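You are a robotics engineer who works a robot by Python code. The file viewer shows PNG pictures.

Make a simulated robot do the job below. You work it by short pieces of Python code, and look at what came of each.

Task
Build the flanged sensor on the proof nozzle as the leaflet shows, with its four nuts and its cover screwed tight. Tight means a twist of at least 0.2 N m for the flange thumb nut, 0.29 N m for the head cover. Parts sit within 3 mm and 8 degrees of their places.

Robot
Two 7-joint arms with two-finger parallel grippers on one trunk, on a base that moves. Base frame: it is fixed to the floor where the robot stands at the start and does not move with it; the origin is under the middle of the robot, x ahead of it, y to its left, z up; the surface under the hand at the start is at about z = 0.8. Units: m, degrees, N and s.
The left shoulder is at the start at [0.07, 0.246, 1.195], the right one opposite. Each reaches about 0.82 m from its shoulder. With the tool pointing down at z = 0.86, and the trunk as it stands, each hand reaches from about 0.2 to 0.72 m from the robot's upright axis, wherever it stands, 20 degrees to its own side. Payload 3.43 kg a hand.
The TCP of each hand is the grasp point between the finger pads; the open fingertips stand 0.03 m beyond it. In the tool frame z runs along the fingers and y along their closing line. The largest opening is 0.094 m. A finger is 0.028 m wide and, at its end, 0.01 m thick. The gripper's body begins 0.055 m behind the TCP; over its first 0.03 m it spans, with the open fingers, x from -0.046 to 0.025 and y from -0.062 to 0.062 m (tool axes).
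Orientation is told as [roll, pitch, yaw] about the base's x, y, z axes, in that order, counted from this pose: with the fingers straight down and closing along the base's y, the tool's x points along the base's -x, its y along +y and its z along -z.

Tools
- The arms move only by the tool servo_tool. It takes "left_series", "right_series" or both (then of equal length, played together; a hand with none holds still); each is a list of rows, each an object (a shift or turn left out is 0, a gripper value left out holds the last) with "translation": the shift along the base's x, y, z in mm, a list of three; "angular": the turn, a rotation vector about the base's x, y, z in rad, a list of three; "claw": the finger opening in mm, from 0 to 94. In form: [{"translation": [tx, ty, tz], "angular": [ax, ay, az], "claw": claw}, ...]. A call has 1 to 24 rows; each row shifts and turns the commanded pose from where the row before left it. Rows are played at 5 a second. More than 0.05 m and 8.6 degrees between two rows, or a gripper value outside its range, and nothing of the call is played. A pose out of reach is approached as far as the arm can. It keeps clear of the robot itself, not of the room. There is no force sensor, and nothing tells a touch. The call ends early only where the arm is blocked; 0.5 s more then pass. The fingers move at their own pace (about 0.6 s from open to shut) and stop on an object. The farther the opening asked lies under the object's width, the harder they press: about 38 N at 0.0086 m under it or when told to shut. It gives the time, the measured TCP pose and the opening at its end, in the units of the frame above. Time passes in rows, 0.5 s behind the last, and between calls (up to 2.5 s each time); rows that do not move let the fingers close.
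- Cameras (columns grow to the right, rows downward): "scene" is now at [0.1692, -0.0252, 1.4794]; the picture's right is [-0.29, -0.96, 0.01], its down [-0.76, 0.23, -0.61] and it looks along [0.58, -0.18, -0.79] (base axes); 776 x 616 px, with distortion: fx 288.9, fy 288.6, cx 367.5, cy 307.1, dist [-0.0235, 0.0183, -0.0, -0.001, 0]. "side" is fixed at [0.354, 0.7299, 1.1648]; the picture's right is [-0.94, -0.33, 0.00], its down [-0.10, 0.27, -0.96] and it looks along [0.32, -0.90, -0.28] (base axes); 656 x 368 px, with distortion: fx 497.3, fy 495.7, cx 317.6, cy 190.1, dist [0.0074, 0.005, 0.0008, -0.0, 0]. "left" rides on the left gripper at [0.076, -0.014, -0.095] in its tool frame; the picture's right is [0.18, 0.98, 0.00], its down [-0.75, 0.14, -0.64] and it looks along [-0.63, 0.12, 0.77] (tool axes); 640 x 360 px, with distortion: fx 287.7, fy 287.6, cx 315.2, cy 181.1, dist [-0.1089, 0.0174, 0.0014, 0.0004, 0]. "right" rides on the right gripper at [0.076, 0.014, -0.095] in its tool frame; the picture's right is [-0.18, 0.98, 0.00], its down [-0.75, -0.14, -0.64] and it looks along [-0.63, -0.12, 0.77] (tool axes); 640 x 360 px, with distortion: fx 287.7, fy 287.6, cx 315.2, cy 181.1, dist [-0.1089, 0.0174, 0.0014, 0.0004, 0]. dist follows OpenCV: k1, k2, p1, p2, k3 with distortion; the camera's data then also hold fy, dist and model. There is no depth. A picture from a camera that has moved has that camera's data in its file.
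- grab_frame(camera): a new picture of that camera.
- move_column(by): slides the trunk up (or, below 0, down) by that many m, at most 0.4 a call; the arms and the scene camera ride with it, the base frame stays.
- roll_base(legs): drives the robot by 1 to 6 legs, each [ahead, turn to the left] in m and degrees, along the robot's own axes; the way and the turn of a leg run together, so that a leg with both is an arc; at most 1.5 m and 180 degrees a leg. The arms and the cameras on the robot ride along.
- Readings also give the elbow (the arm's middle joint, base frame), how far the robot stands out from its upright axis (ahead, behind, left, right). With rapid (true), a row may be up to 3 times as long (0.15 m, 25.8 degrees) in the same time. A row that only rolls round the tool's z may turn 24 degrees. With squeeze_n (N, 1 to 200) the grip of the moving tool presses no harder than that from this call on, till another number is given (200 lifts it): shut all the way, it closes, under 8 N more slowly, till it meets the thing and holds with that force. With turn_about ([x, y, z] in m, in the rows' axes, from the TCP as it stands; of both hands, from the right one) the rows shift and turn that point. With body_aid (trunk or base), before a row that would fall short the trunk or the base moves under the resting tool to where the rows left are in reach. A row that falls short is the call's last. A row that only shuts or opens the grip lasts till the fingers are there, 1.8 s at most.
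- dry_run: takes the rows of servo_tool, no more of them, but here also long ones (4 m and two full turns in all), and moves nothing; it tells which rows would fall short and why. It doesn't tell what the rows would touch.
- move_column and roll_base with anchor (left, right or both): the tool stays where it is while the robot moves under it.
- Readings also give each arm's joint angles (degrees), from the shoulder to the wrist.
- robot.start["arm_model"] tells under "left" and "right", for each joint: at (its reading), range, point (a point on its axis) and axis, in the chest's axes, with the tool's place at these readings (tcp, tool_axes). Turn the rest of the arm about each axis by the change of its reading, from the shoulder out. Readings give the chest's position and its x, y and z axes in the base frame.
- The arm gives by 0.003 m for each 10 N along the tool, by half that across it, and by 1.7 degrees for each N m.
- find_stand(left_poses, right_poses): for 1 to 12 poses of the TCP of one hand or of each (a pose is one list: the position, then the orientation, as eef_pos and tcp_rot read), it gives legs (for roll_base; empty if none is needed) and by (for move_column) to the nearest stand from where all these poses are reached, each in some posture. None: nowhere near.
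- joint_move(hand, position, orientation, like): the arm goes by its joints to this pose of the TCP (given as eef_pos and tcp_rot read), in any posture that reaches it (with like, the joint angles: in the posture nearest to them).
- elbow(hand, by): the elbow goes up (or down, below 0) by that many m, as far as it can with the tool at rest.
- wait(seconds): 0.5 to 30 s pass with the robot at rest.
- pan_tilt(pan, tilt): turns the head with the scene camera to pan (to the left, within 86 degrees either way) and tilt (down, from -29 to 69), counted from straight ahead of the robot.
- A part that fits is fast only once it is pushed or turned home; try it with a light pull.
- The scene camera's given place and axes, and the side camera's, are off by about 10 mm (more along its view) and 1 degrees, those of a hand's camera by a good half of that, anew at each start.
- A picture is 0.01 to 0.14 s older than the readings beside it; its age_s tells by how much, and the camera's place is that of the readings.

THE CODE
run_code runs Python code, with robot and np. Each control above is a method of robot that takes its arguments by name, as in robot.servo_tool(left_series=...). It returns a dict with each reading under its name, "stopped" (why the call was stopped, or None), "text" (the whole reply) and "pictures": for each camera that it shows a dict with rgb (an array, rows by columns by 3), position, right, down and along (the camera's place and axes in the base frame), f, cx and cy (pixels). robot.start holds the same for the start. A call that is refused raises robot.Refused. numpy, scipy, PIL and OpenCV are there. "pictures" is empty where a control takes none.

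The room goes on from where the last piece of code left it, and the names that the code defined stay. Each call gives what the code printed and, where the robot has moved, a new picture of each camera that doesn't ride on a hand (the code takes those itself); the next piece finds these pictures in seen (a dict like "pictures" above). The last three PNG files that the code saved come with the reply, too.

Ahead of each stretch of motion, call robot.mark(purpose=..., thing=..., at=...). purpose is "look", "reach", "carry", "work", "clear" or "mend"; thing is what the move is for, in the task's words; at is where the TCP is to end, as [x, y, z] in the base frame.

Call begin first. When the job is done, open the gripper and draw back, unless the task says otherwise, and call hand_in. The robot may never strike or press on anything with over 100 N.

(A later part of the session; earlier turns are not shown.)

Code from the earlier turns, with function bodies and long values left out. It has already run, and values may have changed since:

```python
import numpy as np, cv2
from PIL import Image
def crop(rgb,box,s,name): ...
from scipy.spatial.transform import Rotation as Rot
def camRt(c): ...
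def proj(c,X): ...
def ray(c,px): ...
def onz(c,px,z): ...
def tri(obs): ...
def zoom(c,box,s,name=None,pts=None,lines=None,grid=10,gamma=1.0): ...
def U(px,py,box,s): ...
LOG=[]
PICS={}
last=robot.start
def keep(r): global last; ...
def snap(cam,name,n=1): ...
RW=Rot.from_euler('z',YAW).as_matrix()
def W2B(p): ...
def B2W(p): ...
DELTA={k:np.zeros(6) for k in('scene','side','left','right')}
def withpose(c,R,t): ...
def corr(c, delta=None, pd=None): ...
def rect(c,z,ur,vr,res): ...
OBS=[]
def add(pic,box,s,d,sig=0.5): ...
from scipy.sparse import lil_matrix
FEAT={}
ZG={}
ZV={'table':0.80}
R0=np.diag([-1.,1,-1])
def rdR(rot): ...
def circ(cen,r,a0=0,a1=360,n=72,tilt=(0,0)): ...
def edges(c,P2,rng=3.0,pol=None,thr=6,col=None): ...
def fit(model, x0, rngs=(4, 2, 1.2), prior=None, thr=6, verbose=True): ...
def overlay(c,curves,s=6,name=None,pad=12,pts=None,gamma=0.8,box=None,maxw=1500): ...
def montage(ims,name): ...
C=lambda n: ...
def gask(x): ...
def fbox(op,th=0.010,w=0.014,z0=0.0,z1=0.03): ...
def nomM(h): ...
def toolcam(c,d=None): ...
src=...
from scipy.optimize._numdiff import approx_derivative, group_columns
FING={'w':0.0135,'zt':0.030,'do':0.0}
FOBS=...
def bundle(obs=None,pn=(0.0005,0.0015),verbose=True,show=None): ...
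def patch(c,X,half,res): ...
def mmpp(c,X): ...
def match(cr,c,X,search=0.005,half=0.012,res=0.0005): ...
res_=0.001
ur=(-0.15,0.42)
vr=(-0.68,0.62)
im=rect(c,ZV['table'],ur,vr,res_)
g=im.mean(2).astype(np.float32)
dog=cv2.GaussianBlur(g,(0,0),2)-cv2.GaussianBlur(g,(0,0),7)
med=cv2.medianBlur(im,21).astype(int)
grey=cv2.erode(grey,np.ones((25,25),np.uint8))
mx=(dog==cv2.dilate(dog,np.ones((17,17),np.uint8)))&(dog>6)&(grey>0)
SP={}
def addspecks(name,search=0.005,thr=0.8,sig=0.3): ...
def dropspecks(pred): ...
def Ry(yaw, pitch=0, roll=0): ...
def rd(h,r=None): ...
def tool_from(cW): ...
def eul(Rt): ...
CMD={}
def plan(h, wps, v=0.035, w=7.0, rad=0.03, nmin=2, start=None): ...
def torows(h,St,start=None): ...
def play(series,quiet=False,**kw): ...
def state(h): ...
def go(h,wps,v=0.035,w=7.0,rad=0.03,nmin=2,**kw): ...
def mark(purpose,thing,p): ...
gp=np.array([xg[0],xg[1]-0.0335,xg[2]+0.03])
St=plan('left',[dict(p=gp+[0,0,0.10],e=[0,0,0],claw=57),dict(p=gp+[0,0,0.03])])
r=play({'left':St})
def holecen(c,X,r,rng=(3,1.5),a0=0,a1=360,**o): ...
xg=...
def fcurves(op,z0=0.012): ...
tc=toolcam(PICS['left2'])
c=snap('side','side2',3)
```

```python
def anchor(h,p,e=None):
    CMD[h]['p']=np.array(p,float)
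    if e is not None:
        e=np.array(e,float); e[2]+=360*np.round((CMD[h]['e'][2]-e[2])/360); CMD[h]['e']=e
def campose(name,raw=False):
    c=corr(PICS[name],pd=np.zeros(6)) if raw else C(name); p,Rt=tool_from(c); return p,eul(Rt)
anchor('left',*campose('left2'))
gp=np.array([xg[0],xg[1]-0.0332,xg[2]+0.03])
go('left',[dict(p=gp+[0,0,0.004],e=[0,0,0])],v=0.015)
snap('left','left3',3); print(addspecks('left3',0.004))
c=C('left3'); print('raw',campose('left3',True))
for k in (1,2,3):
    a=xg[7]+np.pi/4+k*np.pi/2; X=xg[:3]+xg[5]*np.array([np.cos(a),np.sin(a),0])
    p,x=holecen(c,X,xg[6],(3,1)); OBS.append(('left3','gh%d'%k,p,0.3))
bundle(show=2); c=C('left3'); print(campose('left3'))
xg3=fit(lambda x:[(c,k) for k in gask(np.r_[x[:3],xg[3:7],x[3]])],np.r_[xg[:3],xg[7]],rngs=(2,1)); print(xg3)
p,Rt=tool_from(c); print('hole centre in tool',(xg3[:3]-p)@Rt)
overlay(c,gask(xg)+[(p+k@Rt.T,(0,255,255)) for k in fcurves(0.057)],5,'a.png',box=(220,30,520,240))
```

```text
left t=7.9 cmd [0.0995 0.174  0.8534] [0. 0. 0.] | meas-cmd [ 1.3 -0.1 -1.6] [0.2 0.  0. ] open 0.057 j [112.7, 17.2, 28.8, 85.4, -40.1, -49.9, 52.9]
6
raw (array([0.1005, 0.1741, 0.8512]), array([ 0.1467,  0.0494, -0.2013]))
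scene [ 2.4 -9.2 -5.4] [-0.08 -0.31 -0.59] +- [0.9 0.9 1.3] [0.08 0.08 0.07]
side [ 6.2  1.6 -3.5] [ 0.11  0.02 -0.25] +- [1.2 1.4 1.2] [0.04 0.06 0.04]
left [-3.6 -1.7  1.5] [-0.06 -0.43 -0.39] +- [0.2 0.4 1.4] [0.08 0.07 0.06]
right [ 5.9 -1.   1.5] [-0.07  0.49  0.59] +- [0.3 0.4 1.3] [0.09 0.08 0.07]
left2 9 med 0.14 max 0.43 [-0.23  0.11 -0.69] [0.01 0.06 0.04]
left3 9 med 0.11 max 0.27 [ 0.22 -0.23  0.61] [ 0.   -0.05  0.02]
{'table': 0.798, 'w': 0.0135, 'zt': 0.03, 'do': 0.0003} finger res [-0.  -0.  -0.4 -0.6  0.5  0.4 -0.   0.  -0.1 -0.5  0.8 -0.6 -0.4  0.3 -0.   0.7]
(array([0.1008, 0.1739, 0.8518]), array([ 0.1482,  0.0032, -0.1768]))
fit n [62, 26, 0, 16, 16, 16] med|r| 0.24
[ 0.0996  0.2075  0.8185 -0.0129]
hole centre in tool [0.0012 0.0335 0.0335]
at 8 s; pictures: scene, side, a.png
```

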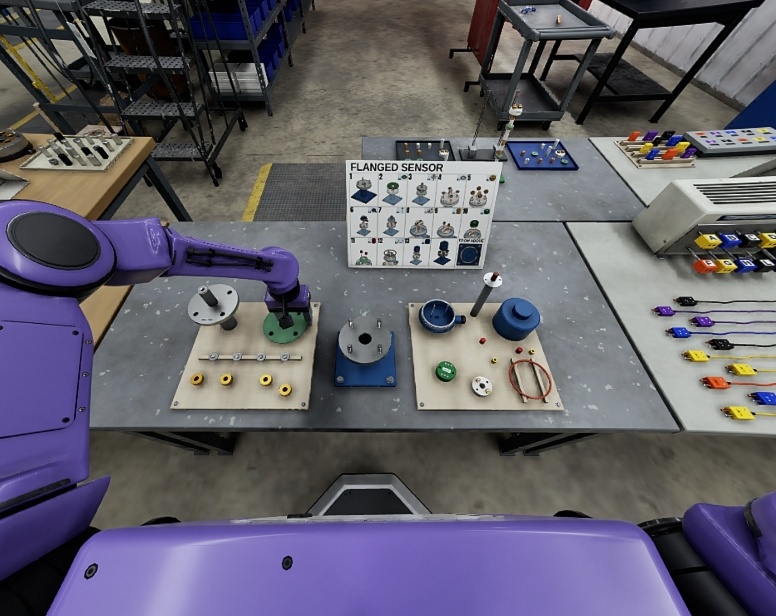

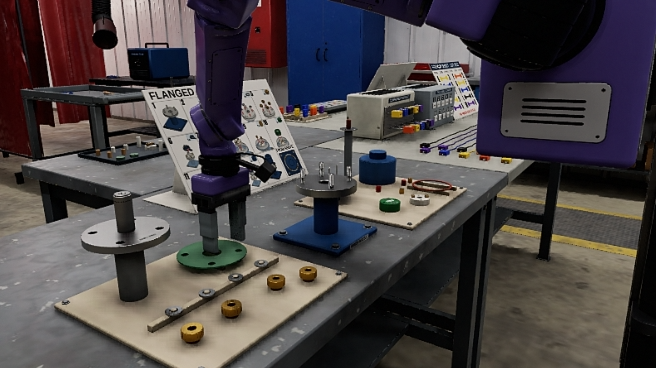

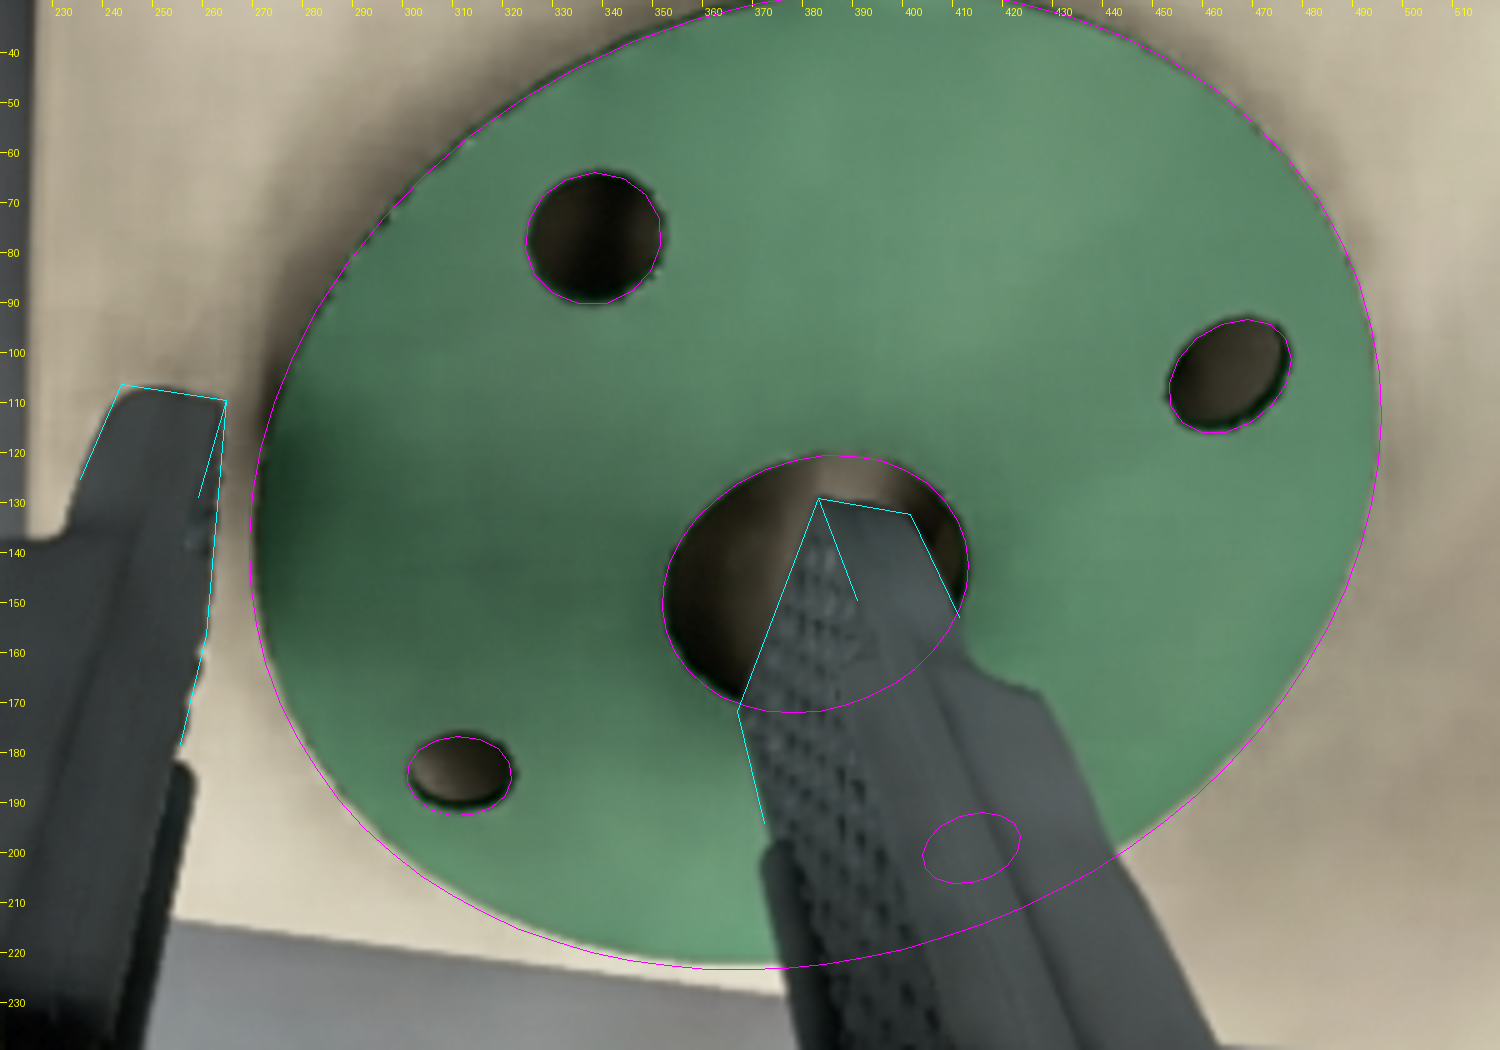

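```python
mark('reach','gasket',gp+[0,0,-0.006])
go('left',[dict(d=[-0.0011,0.0001,-0.0012],rad=0.001),dict(d=[0,0,-0.0078])],v=0.004)
snap('left','left4',2); c=C('left4')
def gask_in_tool(name,x0,holes=(1,2,3),tilt=False,rngs=(4,2,1)):
    tc=toolcam(PICS[name])
    def model(x):
        Rm=Rot.from_rotvec([x[4],x[5],0]).as_matrix()@R0 if tilt else R0
        ks=gask(np.r_[0,0,0,xg[3:7],x[3]]); ks=[ks[0],ks[1]]+[ks[2+h] for h in holes]
        return [(tc,x[:3]+k@Rm.T) for k in ks]
    x=fit(model,x0,rngs=rngs); return x,model(x),tc
x,m,tc=gask_in_tool('left4',[0,0.0335,0.0245,-0.012]); print(x)
overlay(tc,[k[1] for k in m],5,'a.png',box=(220,30,520,240))
```

```text
left t=9.2 cmd [0.0984 0.1741 0.8444] [0. 0. 0.] | meas-cmd [ 2.3 -0.5 -0.2] [0.2 0.  0. ] open 0.057 j [111.8, 16.8, 28.4, 85.0, -40.7, -48.9, 52.8]
fit n [63, 26, 16, 16, 16] med|r| 0.21
[ 0.0002  0.0329  0.0255 -0.0089]
at 9 s; pictures: scene, side, a.png
```

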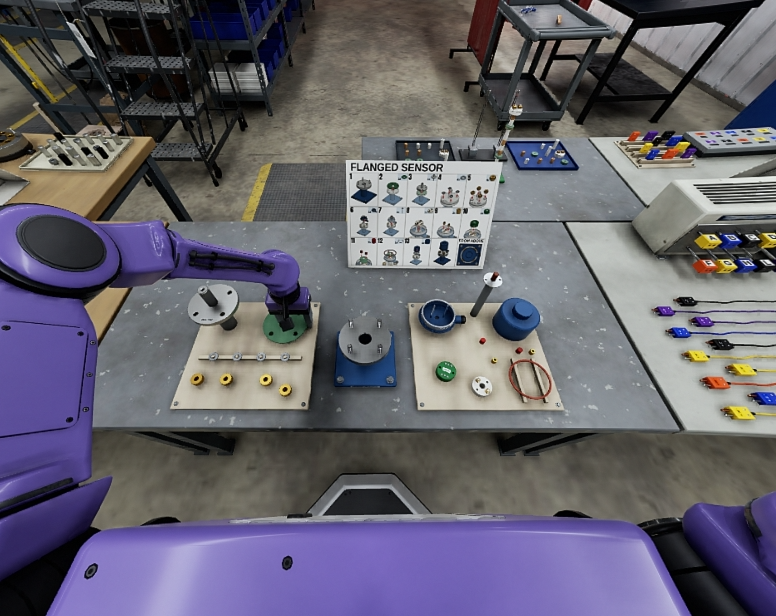

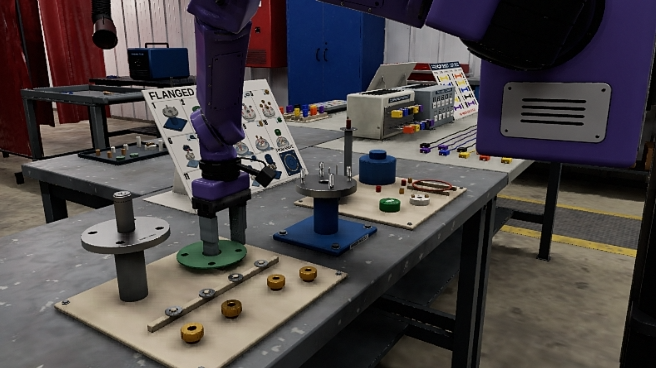

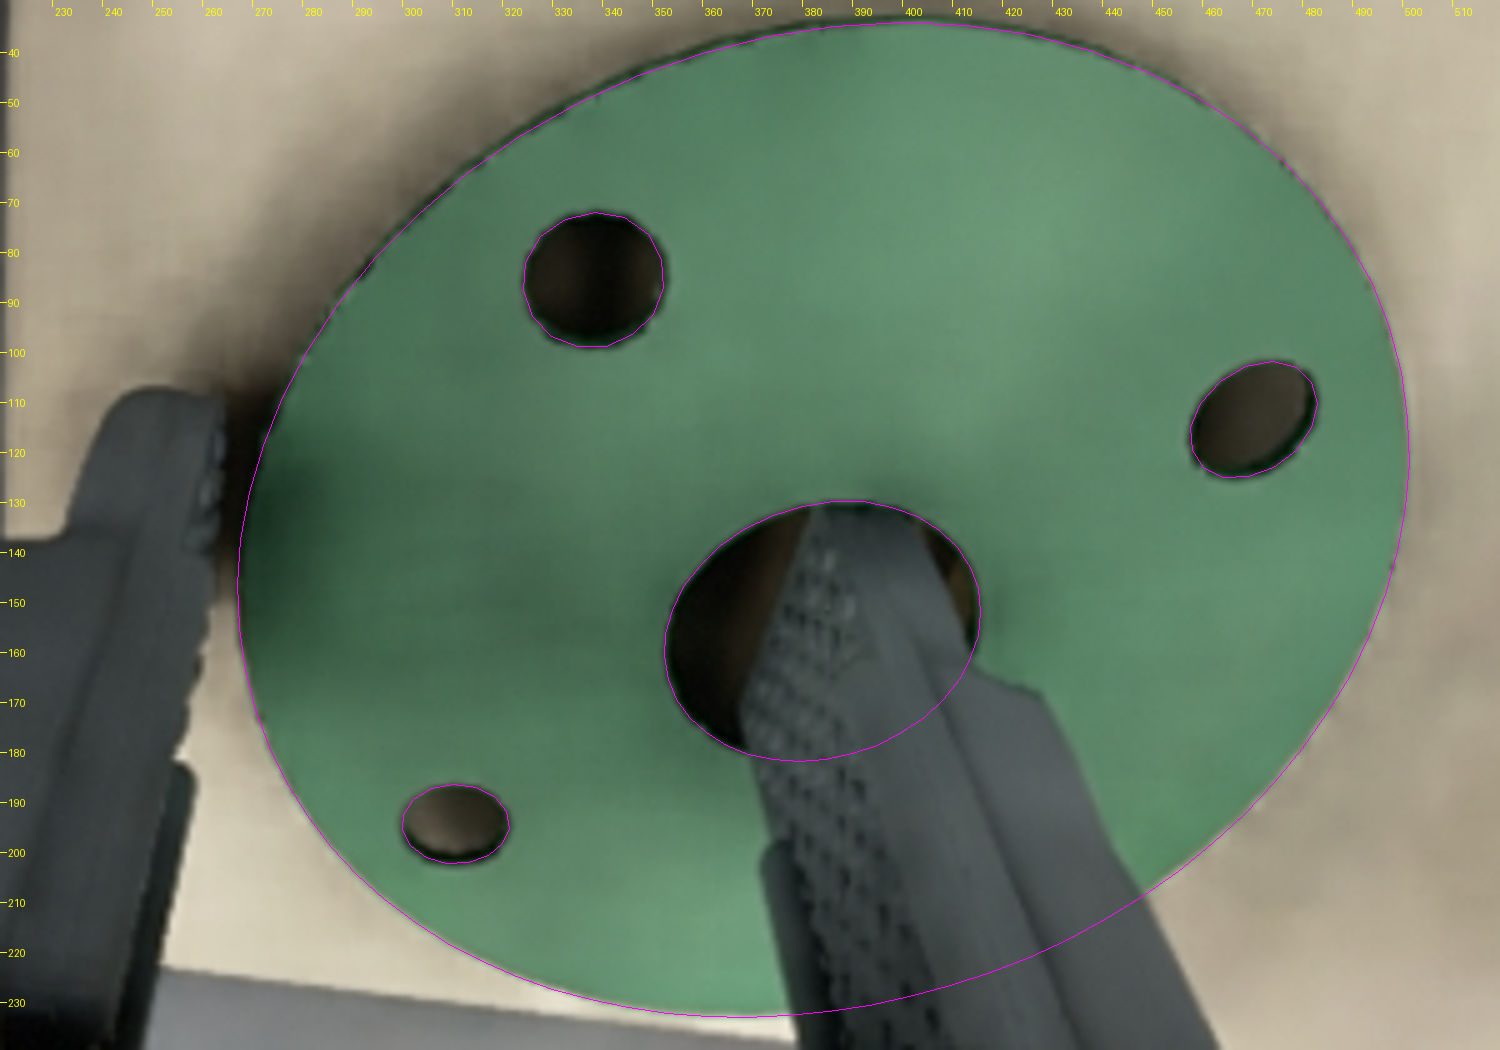

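```python
def claw(h,val,rows=1,**kw):
    s=CMD[h]; St=np.array([np.r_[s['p'],s['e'],val]]*rows); return play({h:St},**kw)
claw('left',40,squeeze_n=20)
snap('left','left5',2)
x,m,tc=gask_in_tool('left5',[0,0.0335,0.0255,-0.012,0,0],tilt=True); print(x)
def noz(x):
    cen=x[:3]; cs=[circ(cen,x[3]),circ(cen,x[4],n=36)]
    for k in range(4):
        a=x[5]+np.pi/4+k*np.pi/2; q=cen+0.045*np.array([np.cos(a),np.sin(a),0])
        cs.append(circ(q,0.004,n=16)); cs.append(circ(q+[0,0,x[6]],0.004,n=16))
    return cs
xn=np.r_[FEAT['nozzle'],0.059,0.012,-0.0125,0.028]
cs=[C(n) for n in('left0','left1','scene1','side1')]
xx=fit(lambda x:[(c,k) for c in cs for k in noz(np.r_[x,xn[5:]])[:2]],xn[:5],rngs=(3,2,1)); xn[:5]=xx; print(xn)
montage([overlay(cs[0],noz(xn),7),overlay(cs[2],noz(xn),10)],'a.png')
montage([overlay(cs[1],noz(xn),6,box=(100,0,240,55)),overlay(cs[3],noz(xn),9)],'b.png')
```

```text
left t=9.9 cmd [0.0984 0.1741 0.8444] [0. 0. 0.] | meas-cmd [ 2.3 -0.3 -0.3] [0.2 0.  0.1] open 0.0494 j [111.8, 16.7, 28.3, 85.0, -40.6, -48.8, 52.8]
fit n [60, 24, 16, 15, 16] med|r| 0.18
[-0.0005  0.0337  0.025  -0.0152  0.0079  0.0048]
fit n [69, 25, 28, 0, 65, 36, 52, 33] med|r| 0.21
[ 0.0051 -0.0066  0.9083  0.0587  0.0143 -0.0125  0.028 ]
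at 10 s; pictures: scene, side, a.png, b.png
```

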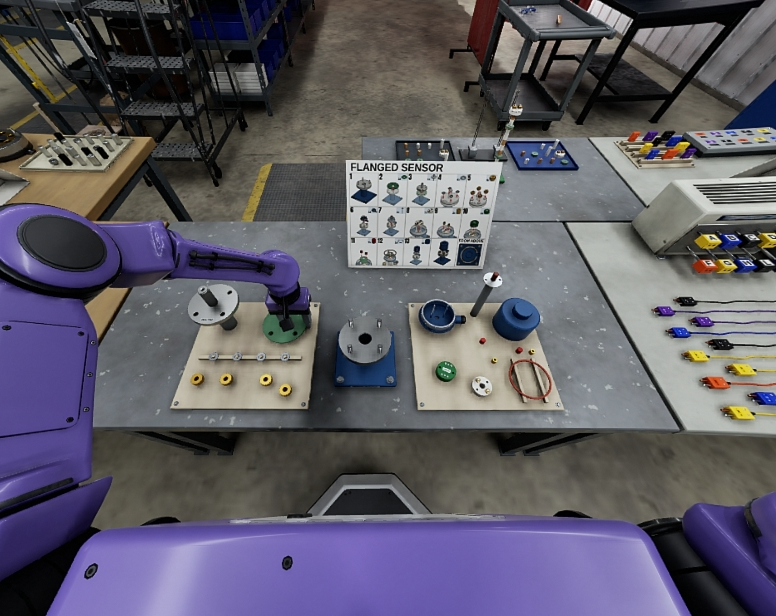

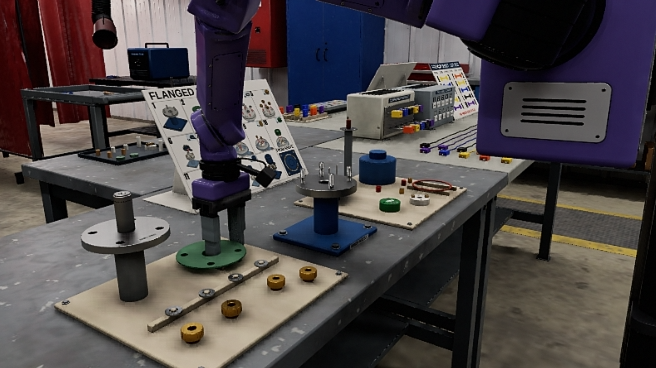

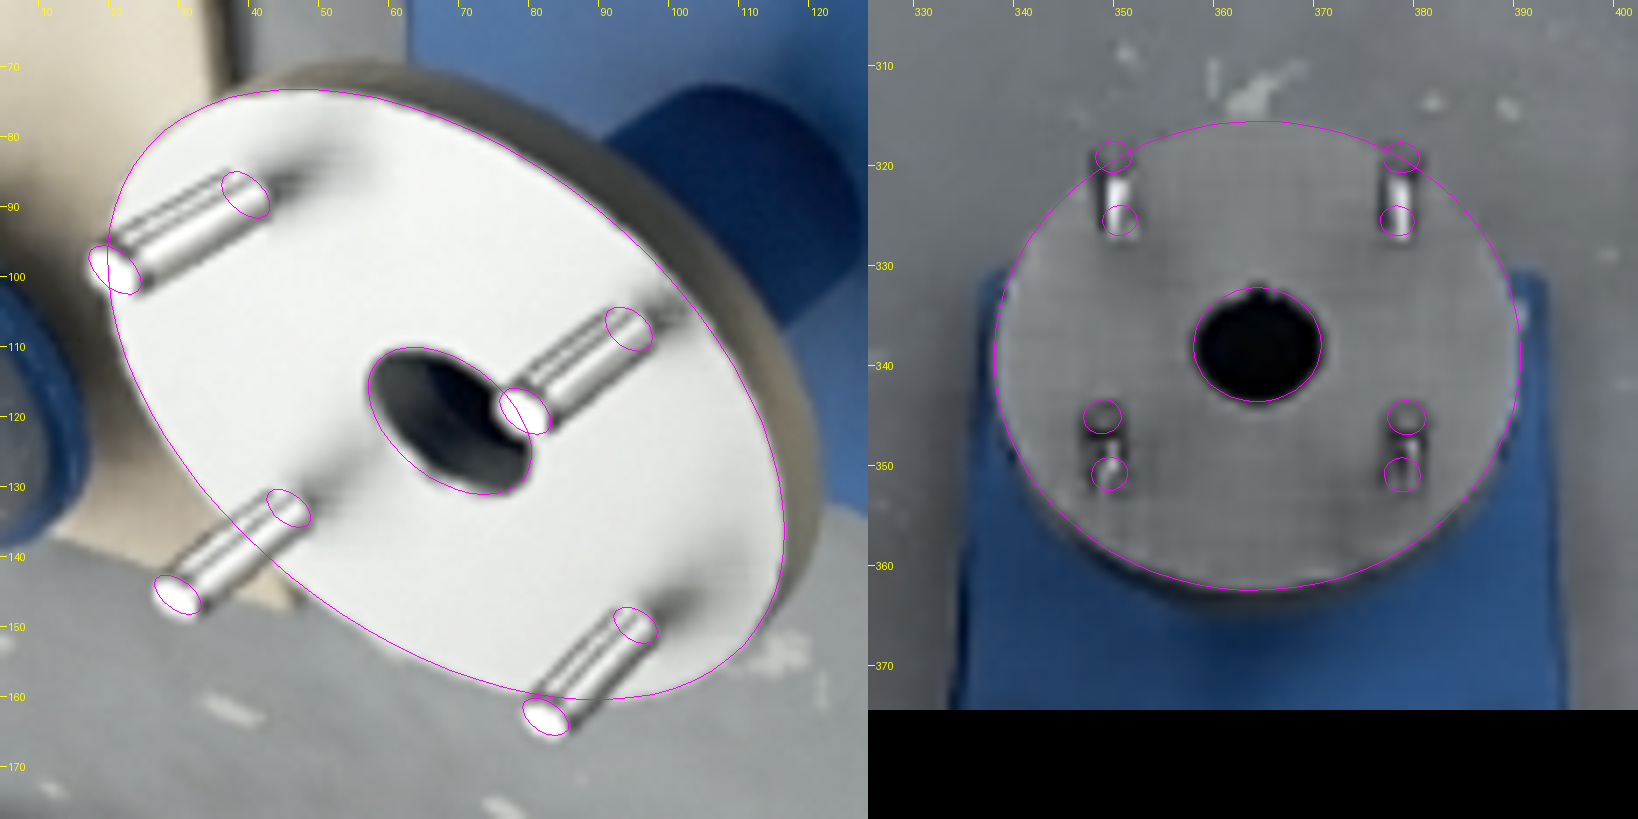

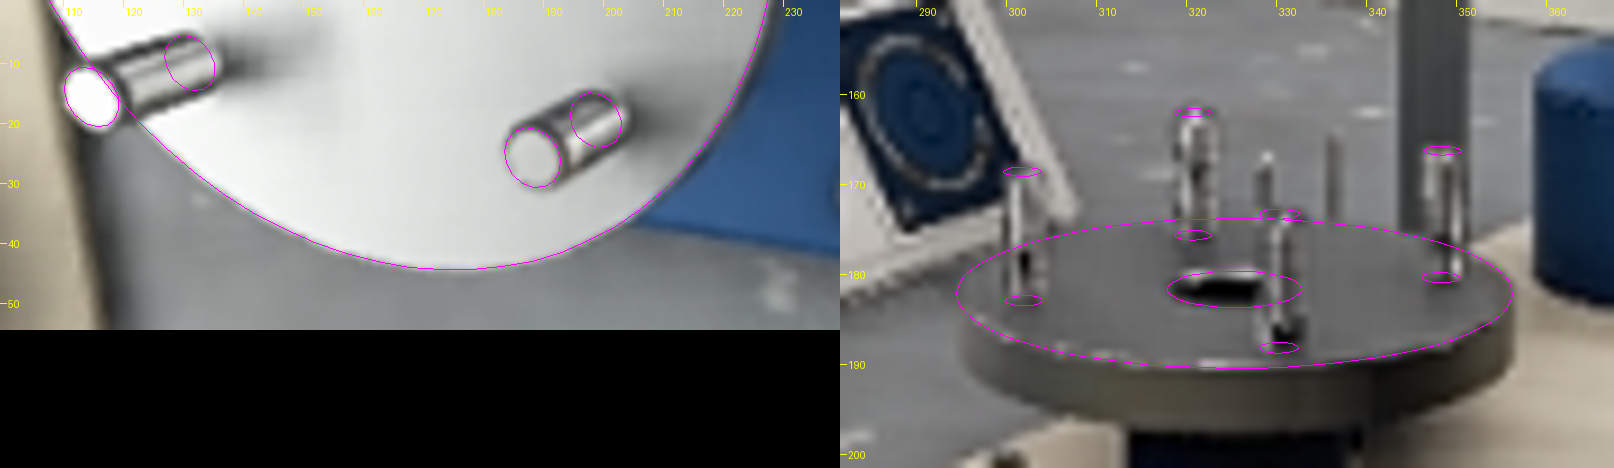

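```python
GT=x.copy()
tgt=np.array([xn[0]-0.0005,xn[1]-0.0337,xn[2]+0.0305])
mark('carry','gasket',tgt)
go('left',[dict(d=[0,0,0.10],rad=0.07),dict(p=[0.010,0.085,0.99])],v=0.03)
snap('left','left6',3); print(addspecks('left6',0.005))
x,m,tc=gask_in_tool('left6',GT,tilt=True); print(x)
c=C('left6'); overlay(c,noz(xn),3,'a.png',box=(0,0,640,360))
```

```text
left t=12.5 cmd [0.01  0.085 0.99 ] [0. 0. 0.] | meas-cmd [ 2.5  1.5 -1. ] [0.3 0.  0.1] open 0.0491 j [137.9, 13.6, 35.6, 109.4, -31.7, -56.3, 70.4]
12
fit n [55, 22, 12, 14, 14] med|r| 0.23
[-0.0004  0.0338  0.0251 -0.0163  0.0076 -0.0019]
at 12 s; pictures: scene, side, a.png
```

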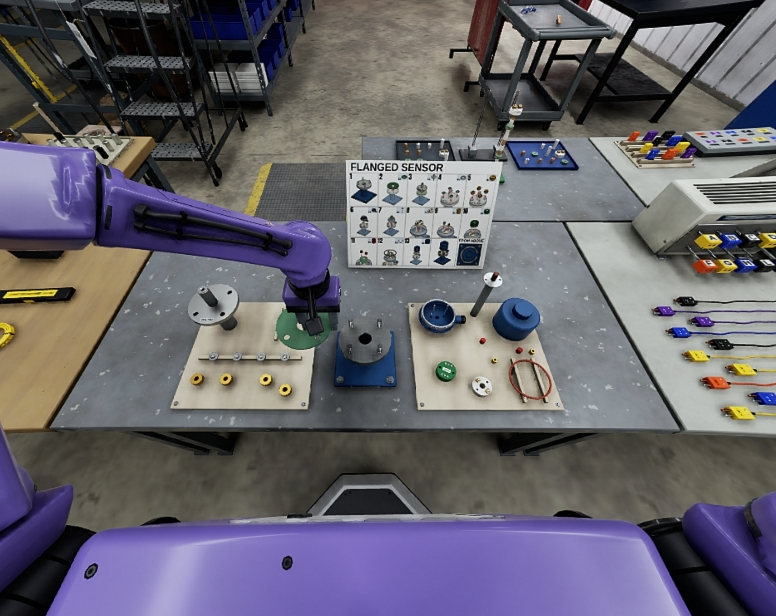

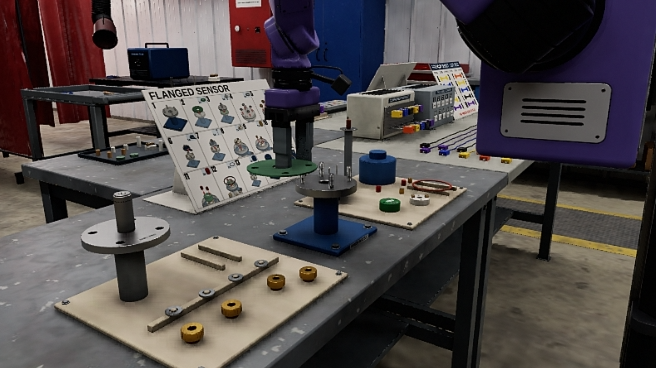

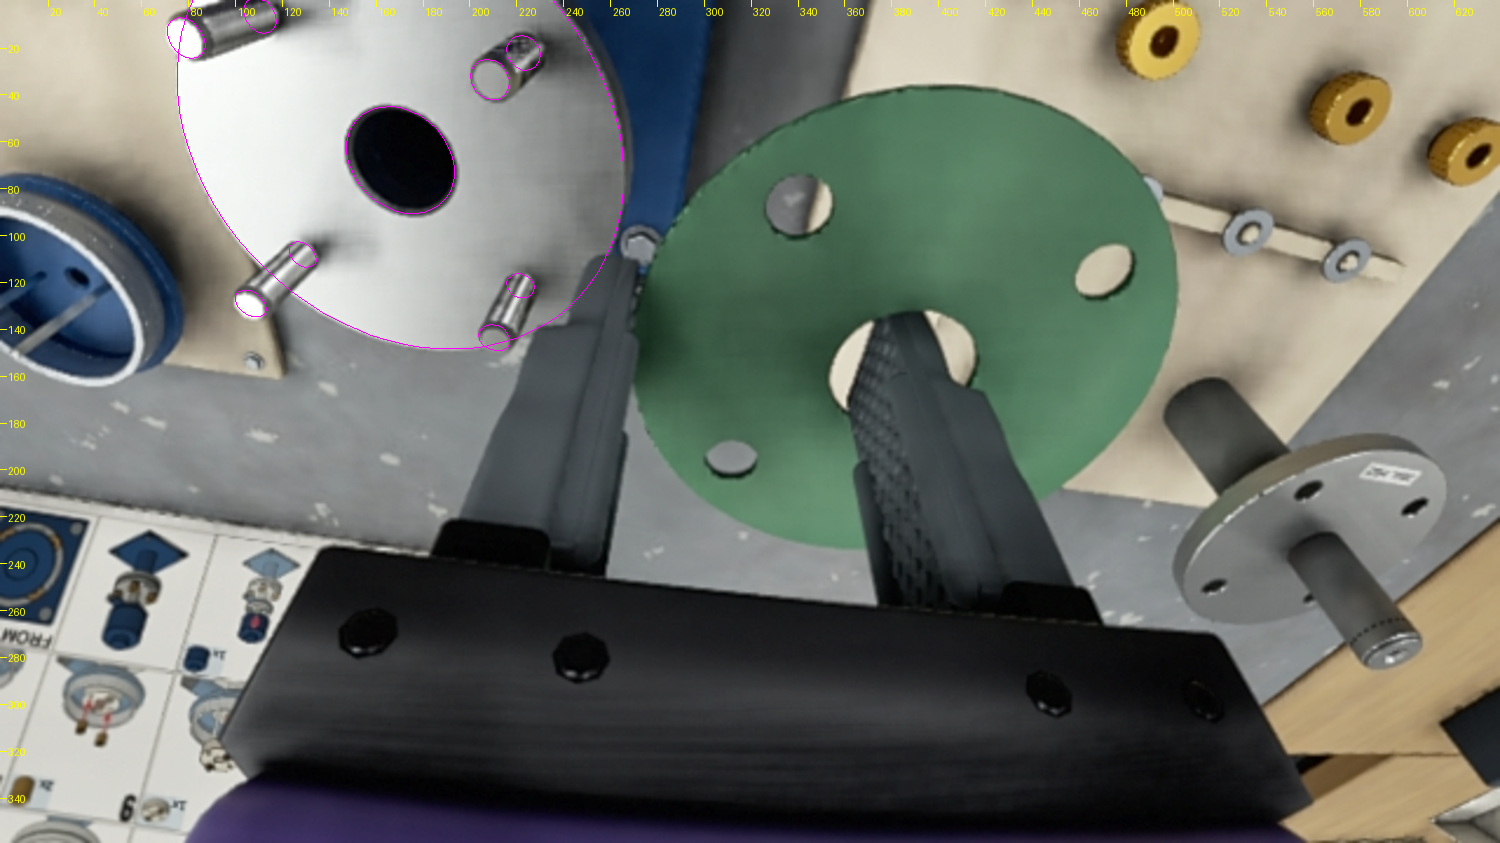

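```python
def studpos(k,dz=0):
    a=xn[5]+np.pi/4+k*np.pi/2; return xn[:3]+0.045*np.array([np.cos(a),np.sin(a),0])+[0,0,dz]
for n,ks in(('left0',(0,1,2,3)),('left1',(0,3)),('left6',(0,1,2,3))):
    c=C(n)
    for k in ks:
        p,x_=holecen(c,studpos(k,xn[6]),0.0042,(1.5,1),pol=-1); OBS.append((n,'st%d'%k,p,0.4)); print(n,k,x_)
for n in('left0','left6','scene1','scene0'):
    p,x_=holecen(C(n),xn[:3],xn[4],(2,1)); OBS[:]=[o for o in OBS if not(o[0]==n and o[1]=='nozzle')]; OBS.append((n,'nozzle',p,0.4))
for k in range(4): ZG['st%d'%k]='stud'; FEAT['st%d'%k]=studpos(k,xn[6])
ZV['stud']=0.9363
bundle(show=2)
print([FEAT['st%d'%k] for k in range(4)],FEAT['nozzle'],np.mean([FEAT['st%d'%k] for k in range(4)],0))
cs=[C(n) for n in('left6','left0','left1','scene1','side1')]
xn[:5]=fit(lambda x:[(c,k) for c in cs for k in noz(np.r_[x,xn[5:]])[:2]],xn[:5],rngs=(2,1)); print(xn)
Sg=np.array([FEAT['st%d'%k] for k in range(4)]); d=Sg-Sg.mean(0); print(np.degrees(np.arctan2(d[:,1],d[:,0])),np.linalg.norm(d,axis=1))
print(campose('left6'),campose('left6',True))
overlay(C('left6'),noz(xn),7,'a.png',box=(60,0,280,160))
```

```text
left0 0 [0.0386 0.0246 0.0036]
left0 1 [-0.0255  0.0249  0.0038]
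left0 2 [-0.0265 -0.0386  0.0035]
left0 3 [ 0.0379 -0.0395  0.0037]
left1 0 [0.0372 0.0252 0.0033]
left1 3 [ 0.0368 -0.0388  0.0039]
left6 0 [0.0381 0.0249 0.0037]
left6 1 [-0.0263  0.026   0.0036]
left6 2 [-0.027  -0.0385  0.0038]
left6 3 [ 0.0375 -0.0395  0.0038]
scene [ 2.3 -9.5 -5.3] [-0.07 -0.31 -0.59] +- [0.9 0.9 1.3] [0.08 0.08 0.07]
side [ 6.   1.7 -3.4] [ 0.1   0.02 -0.25] +- [1.2 1.4 1.2] [0.04 0.06 0.04]
left [-3.7 -1.7  1.7] [-0.08 -0.45 -0.39] +- [0.2 0.4 1.4] [0.08 0.06 0.06]
right [ 5.9 -0.9  1.6] [-0.07  0.49  0.59] +- [0.3 0.4 1.3] [0.09 0.08 0.07]
left3 9 med 0.11 max 0.28 [ 0.18 -0.23  0.71] [-0.   -0.06  0.02]
left6 17 med 0.13 max 0.21 [ 0.11 -0.14 -0.31] [0.03 0.06 0.03]
{'table': 0.7981, 'stud': 0.9374, 'w': 0.0135, 'zt': 0.03, 'do': 0.0002} finger res [-0.  -0.  -0.4 -0.6  0.5  0.4 -0.   0.1 -0.1 -0.5  0.8 -0.6 -0.4  0.3 -0.   0.7]
[array([0.037 , 0.0255, 0.9374]), array([-0.0266,  0.0264,  0.9374]), array([-0.0273, -0.0373,  0.9374]), array([ 0.0365, -0.0382,  0.9374])] [ 0.005  -0.0061  0.9088] [ 0.0049 -0.0059  0.9374]
fit n [44, 36, 67, 25, 29, 0, 63, 35, 52, 25] med|r| 0.21
[ 0.0051 -0.0063  0.9085  0.0588  0.0148 -0.0125  0.028 ]
[  44.3259  134.3116 -135.7359  -45.6193] [0.0449 0.0451 0.045  0.0452]
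(array([0.0111, 0.0863, 0.9897]), array([ 0.3111,  0.093 , -0.0954])) (array([0.0111, 0.0863, 0.9901]), array([ 0.2837,  0.0354, -0.1207]))
at 12 s; pictures: a.png
```

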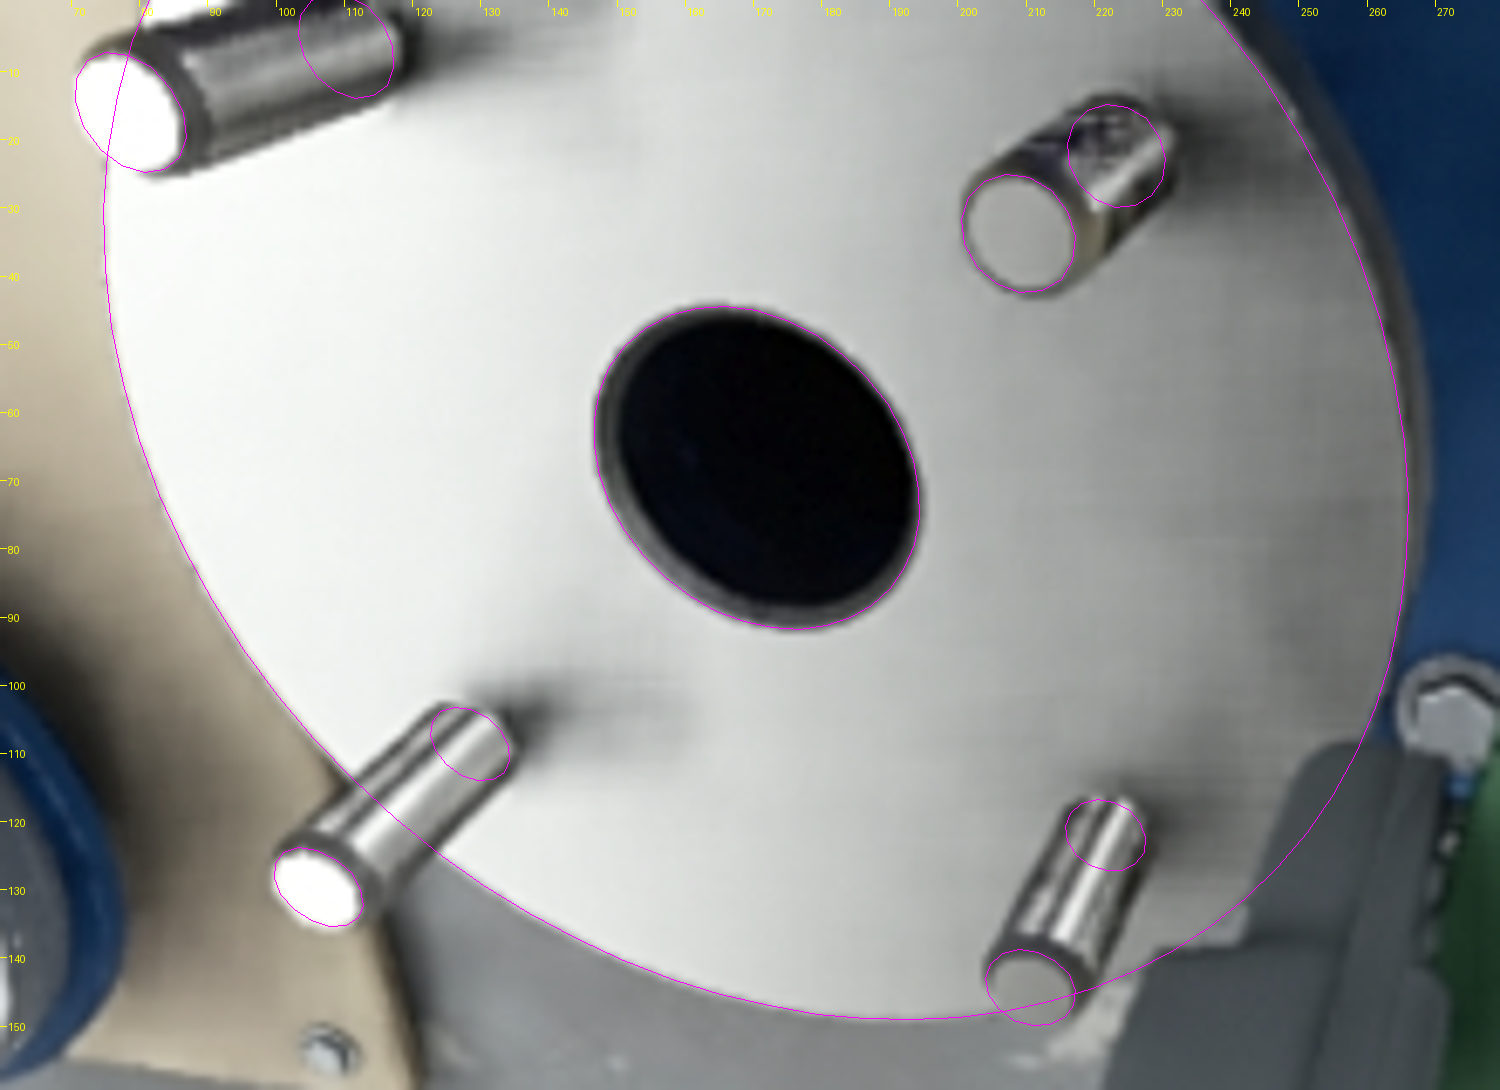

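```python
xn[:3]=[0.0050,-0.0061,0.9085]; xn[5]=np.radians(-0.68); xn[6]=0.0289
anchor('left',*campose('left6'))
hv=np.array([xn[0]-0.0004,xn[1]-0.0338,0.9374+0.027+0.003])
go('left',[dict(p=hv+[0,0,0.018],e=[0,0,0.2],rad=0.015),dict(p=hv)],v=0.025)
snap('left','left7',3); print(addspecks('left7',0.004))
bundle(show=1,verbose=False); print(campose('left7'),campose('left7',True))
c=C('left7'); overlay(c,[circ(studpos(k,xn[6]),0.0038) for k in range(4)]+[circ(xn[:3],0.0588)],3,'a.png',box=(0,0,640,360))
overlay(c,[circ(studpos(k,xn[6]),0.0038) for k in range(4)],7,'b.png')
```

```text
left t=14.7 cmd [ 0.0046 -0.0399  0.9674] [0.  0.  0.2] | meas-cmd [ 1.  -1.6 -0.9] [ 0.  -0.4  0.2] open 0.0491 j [130.1, -5.6, 43.4, 94.8, -26.2, -56.7, 79.2]
19
(array([ 0.0054, -0.0405,  0.9664]), array([-0.0549, -0.2575,  0.4279])) (array([ 0.005 , -0.0403,  0.9665]), array([-0.0146, -0.2415,  0.4742]))
at 15 s; pictures: scene, side, a.png, b.png
```

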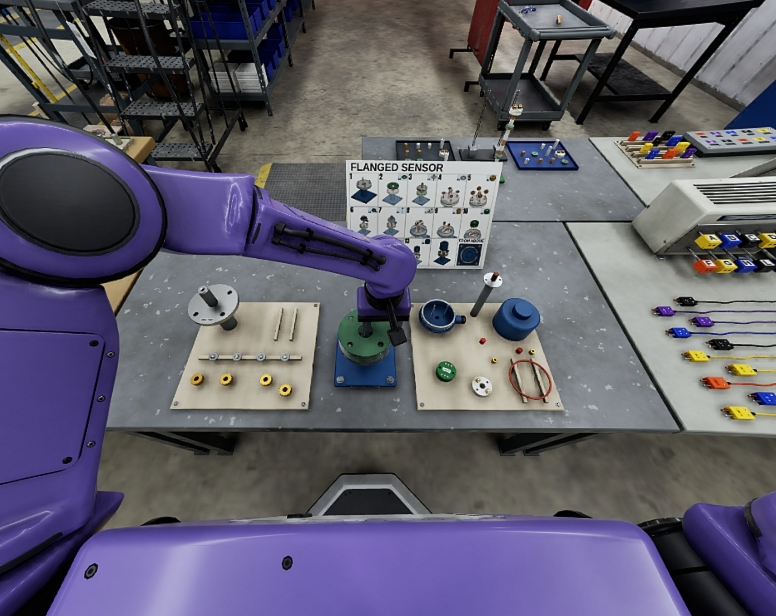

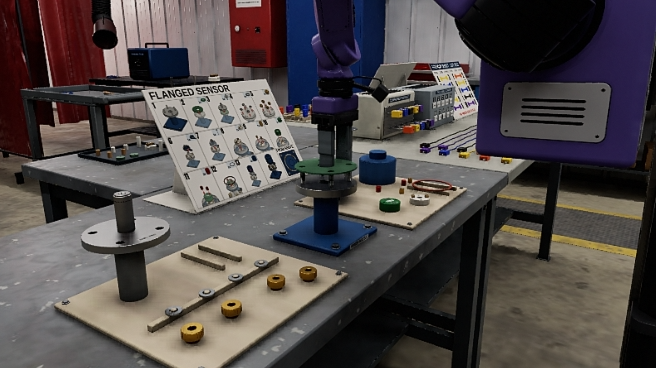

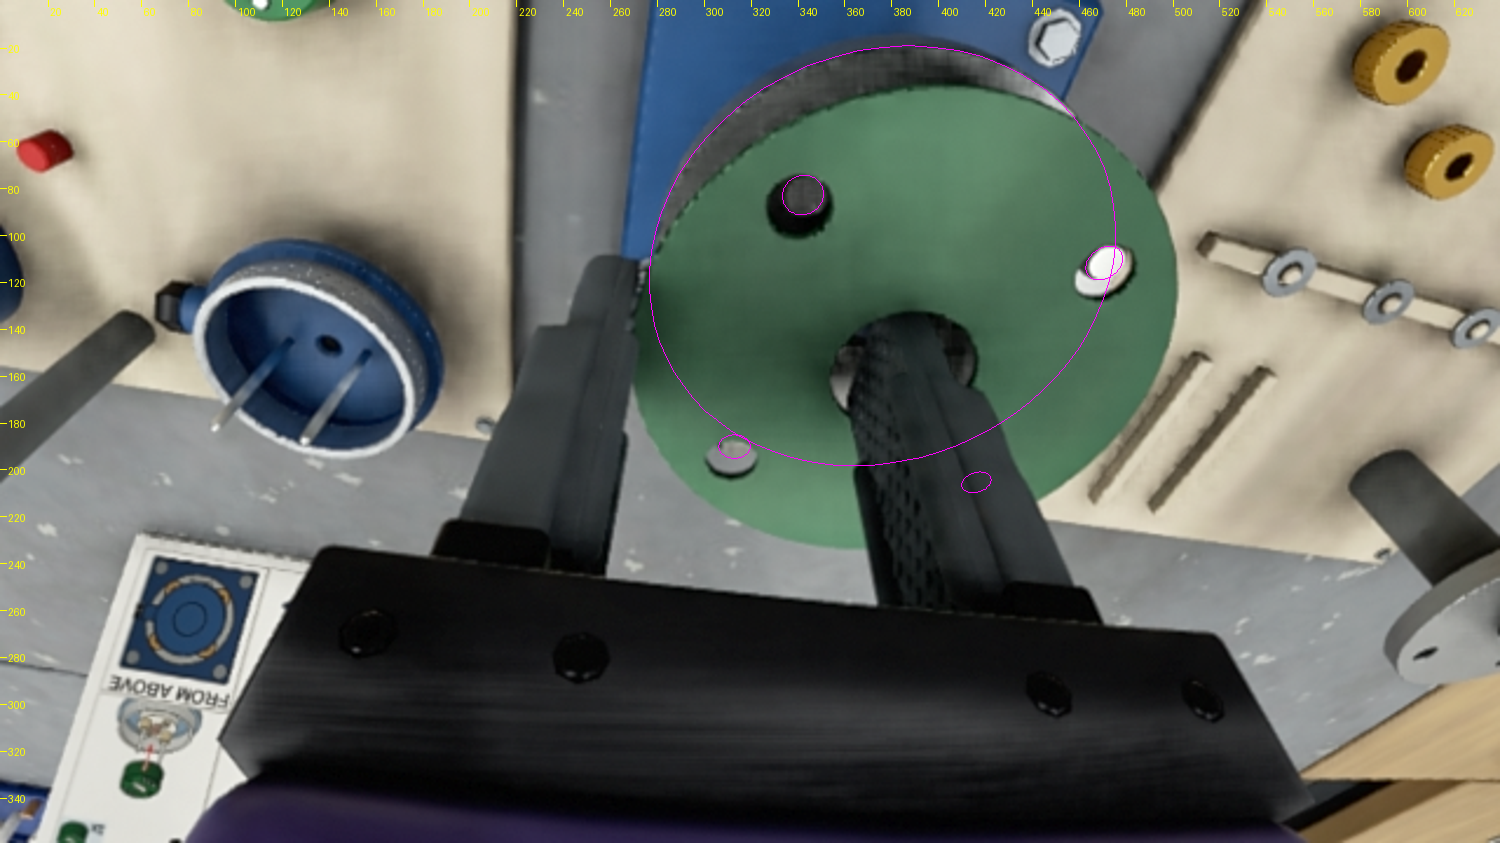

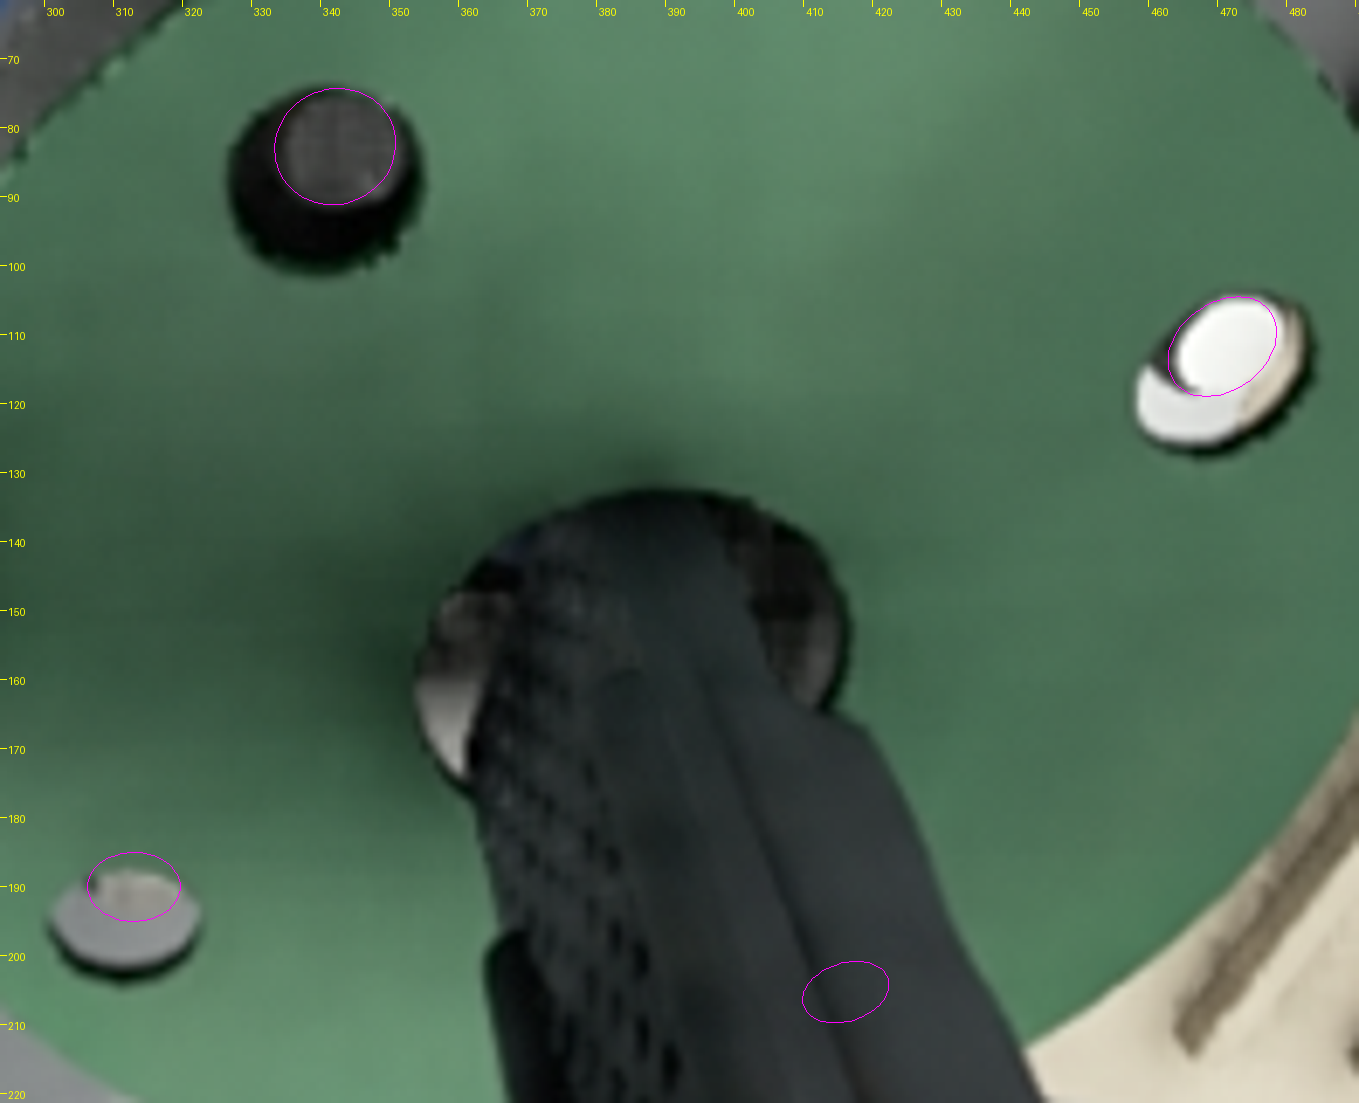

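```python
x,m,tc=gask_in_tool('left7',GT,tilt=True,rngs=(2,1)); print(x)
p,Rt=tool_from(C('left7')); err=[]
for k,mm_ in zip((1,2,3),m[2:]):
    hW=p+mm_[1][:-1].mean(0)@Rt.T; err.append(studpos(k,xn[6])-hW); print(k,err[-1]*1e3)
e=np.mean(err,0); anchor('left',*campose('left7'))
go('left',[dict(d=[e[0],e[1],-0.001],e=CMD['left']['e']*[1,1,0]+[0,0,0.25],rad=0.001),dict(d=[0,0,-0.0262])],v=0.006)
snap('left','left8',2); print(addspecks('left8',0.004)); bundle(verbose=False); print(campose('left8'),campose('left8',True))
x,m,tc=gask_in_tool('left8',GT,tilt=True,rngs=(2,1)); print(x)
overlay(C('left8'),[circ(studpos(k,xn[6]),0.0038) for k in range(4)]+[circ(xn[:3],0.0588)],5,'a.png')
```

```text
fit n [59, 21, 11, 16, 13] med|r| 0.25
[-0.0006  0.0338  0.0251 -0.0151  0.011   0.004 ]
1 [-0.7155  0.7633 -3.4179]
2 [-0.982   0.731  -4.1766]
3 [-0.9542  0.464  -4.2203]
left t=16.5 cmd [ 0.0045 -0.0399  0.9392] [-0.1 -0.3  0.2] | meas-cmd [ 0.9 -0.5  1.5] [ 0.1 -0.1  0.2] open 0.0491 j [127.6, -7.4, 41.4, 94.1, -27.9, -53.4, 78.7]
5
(array([ 0.0042, -0.0403,  0.9419]), array([ 0.0186, -0.2845,  0.4729])) (array([ 0.004 , -0.0404,  0.9427]), array([ 0.0183, -0.3572,  0.4787]))
fit n [50, 23, 9, 10, 13] med|r| 0.25
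[-0.0007  0.0337  0.0253 -0.0234  0.0085  0.0037]
at 16 s; pictures: scene, side, a.png
```

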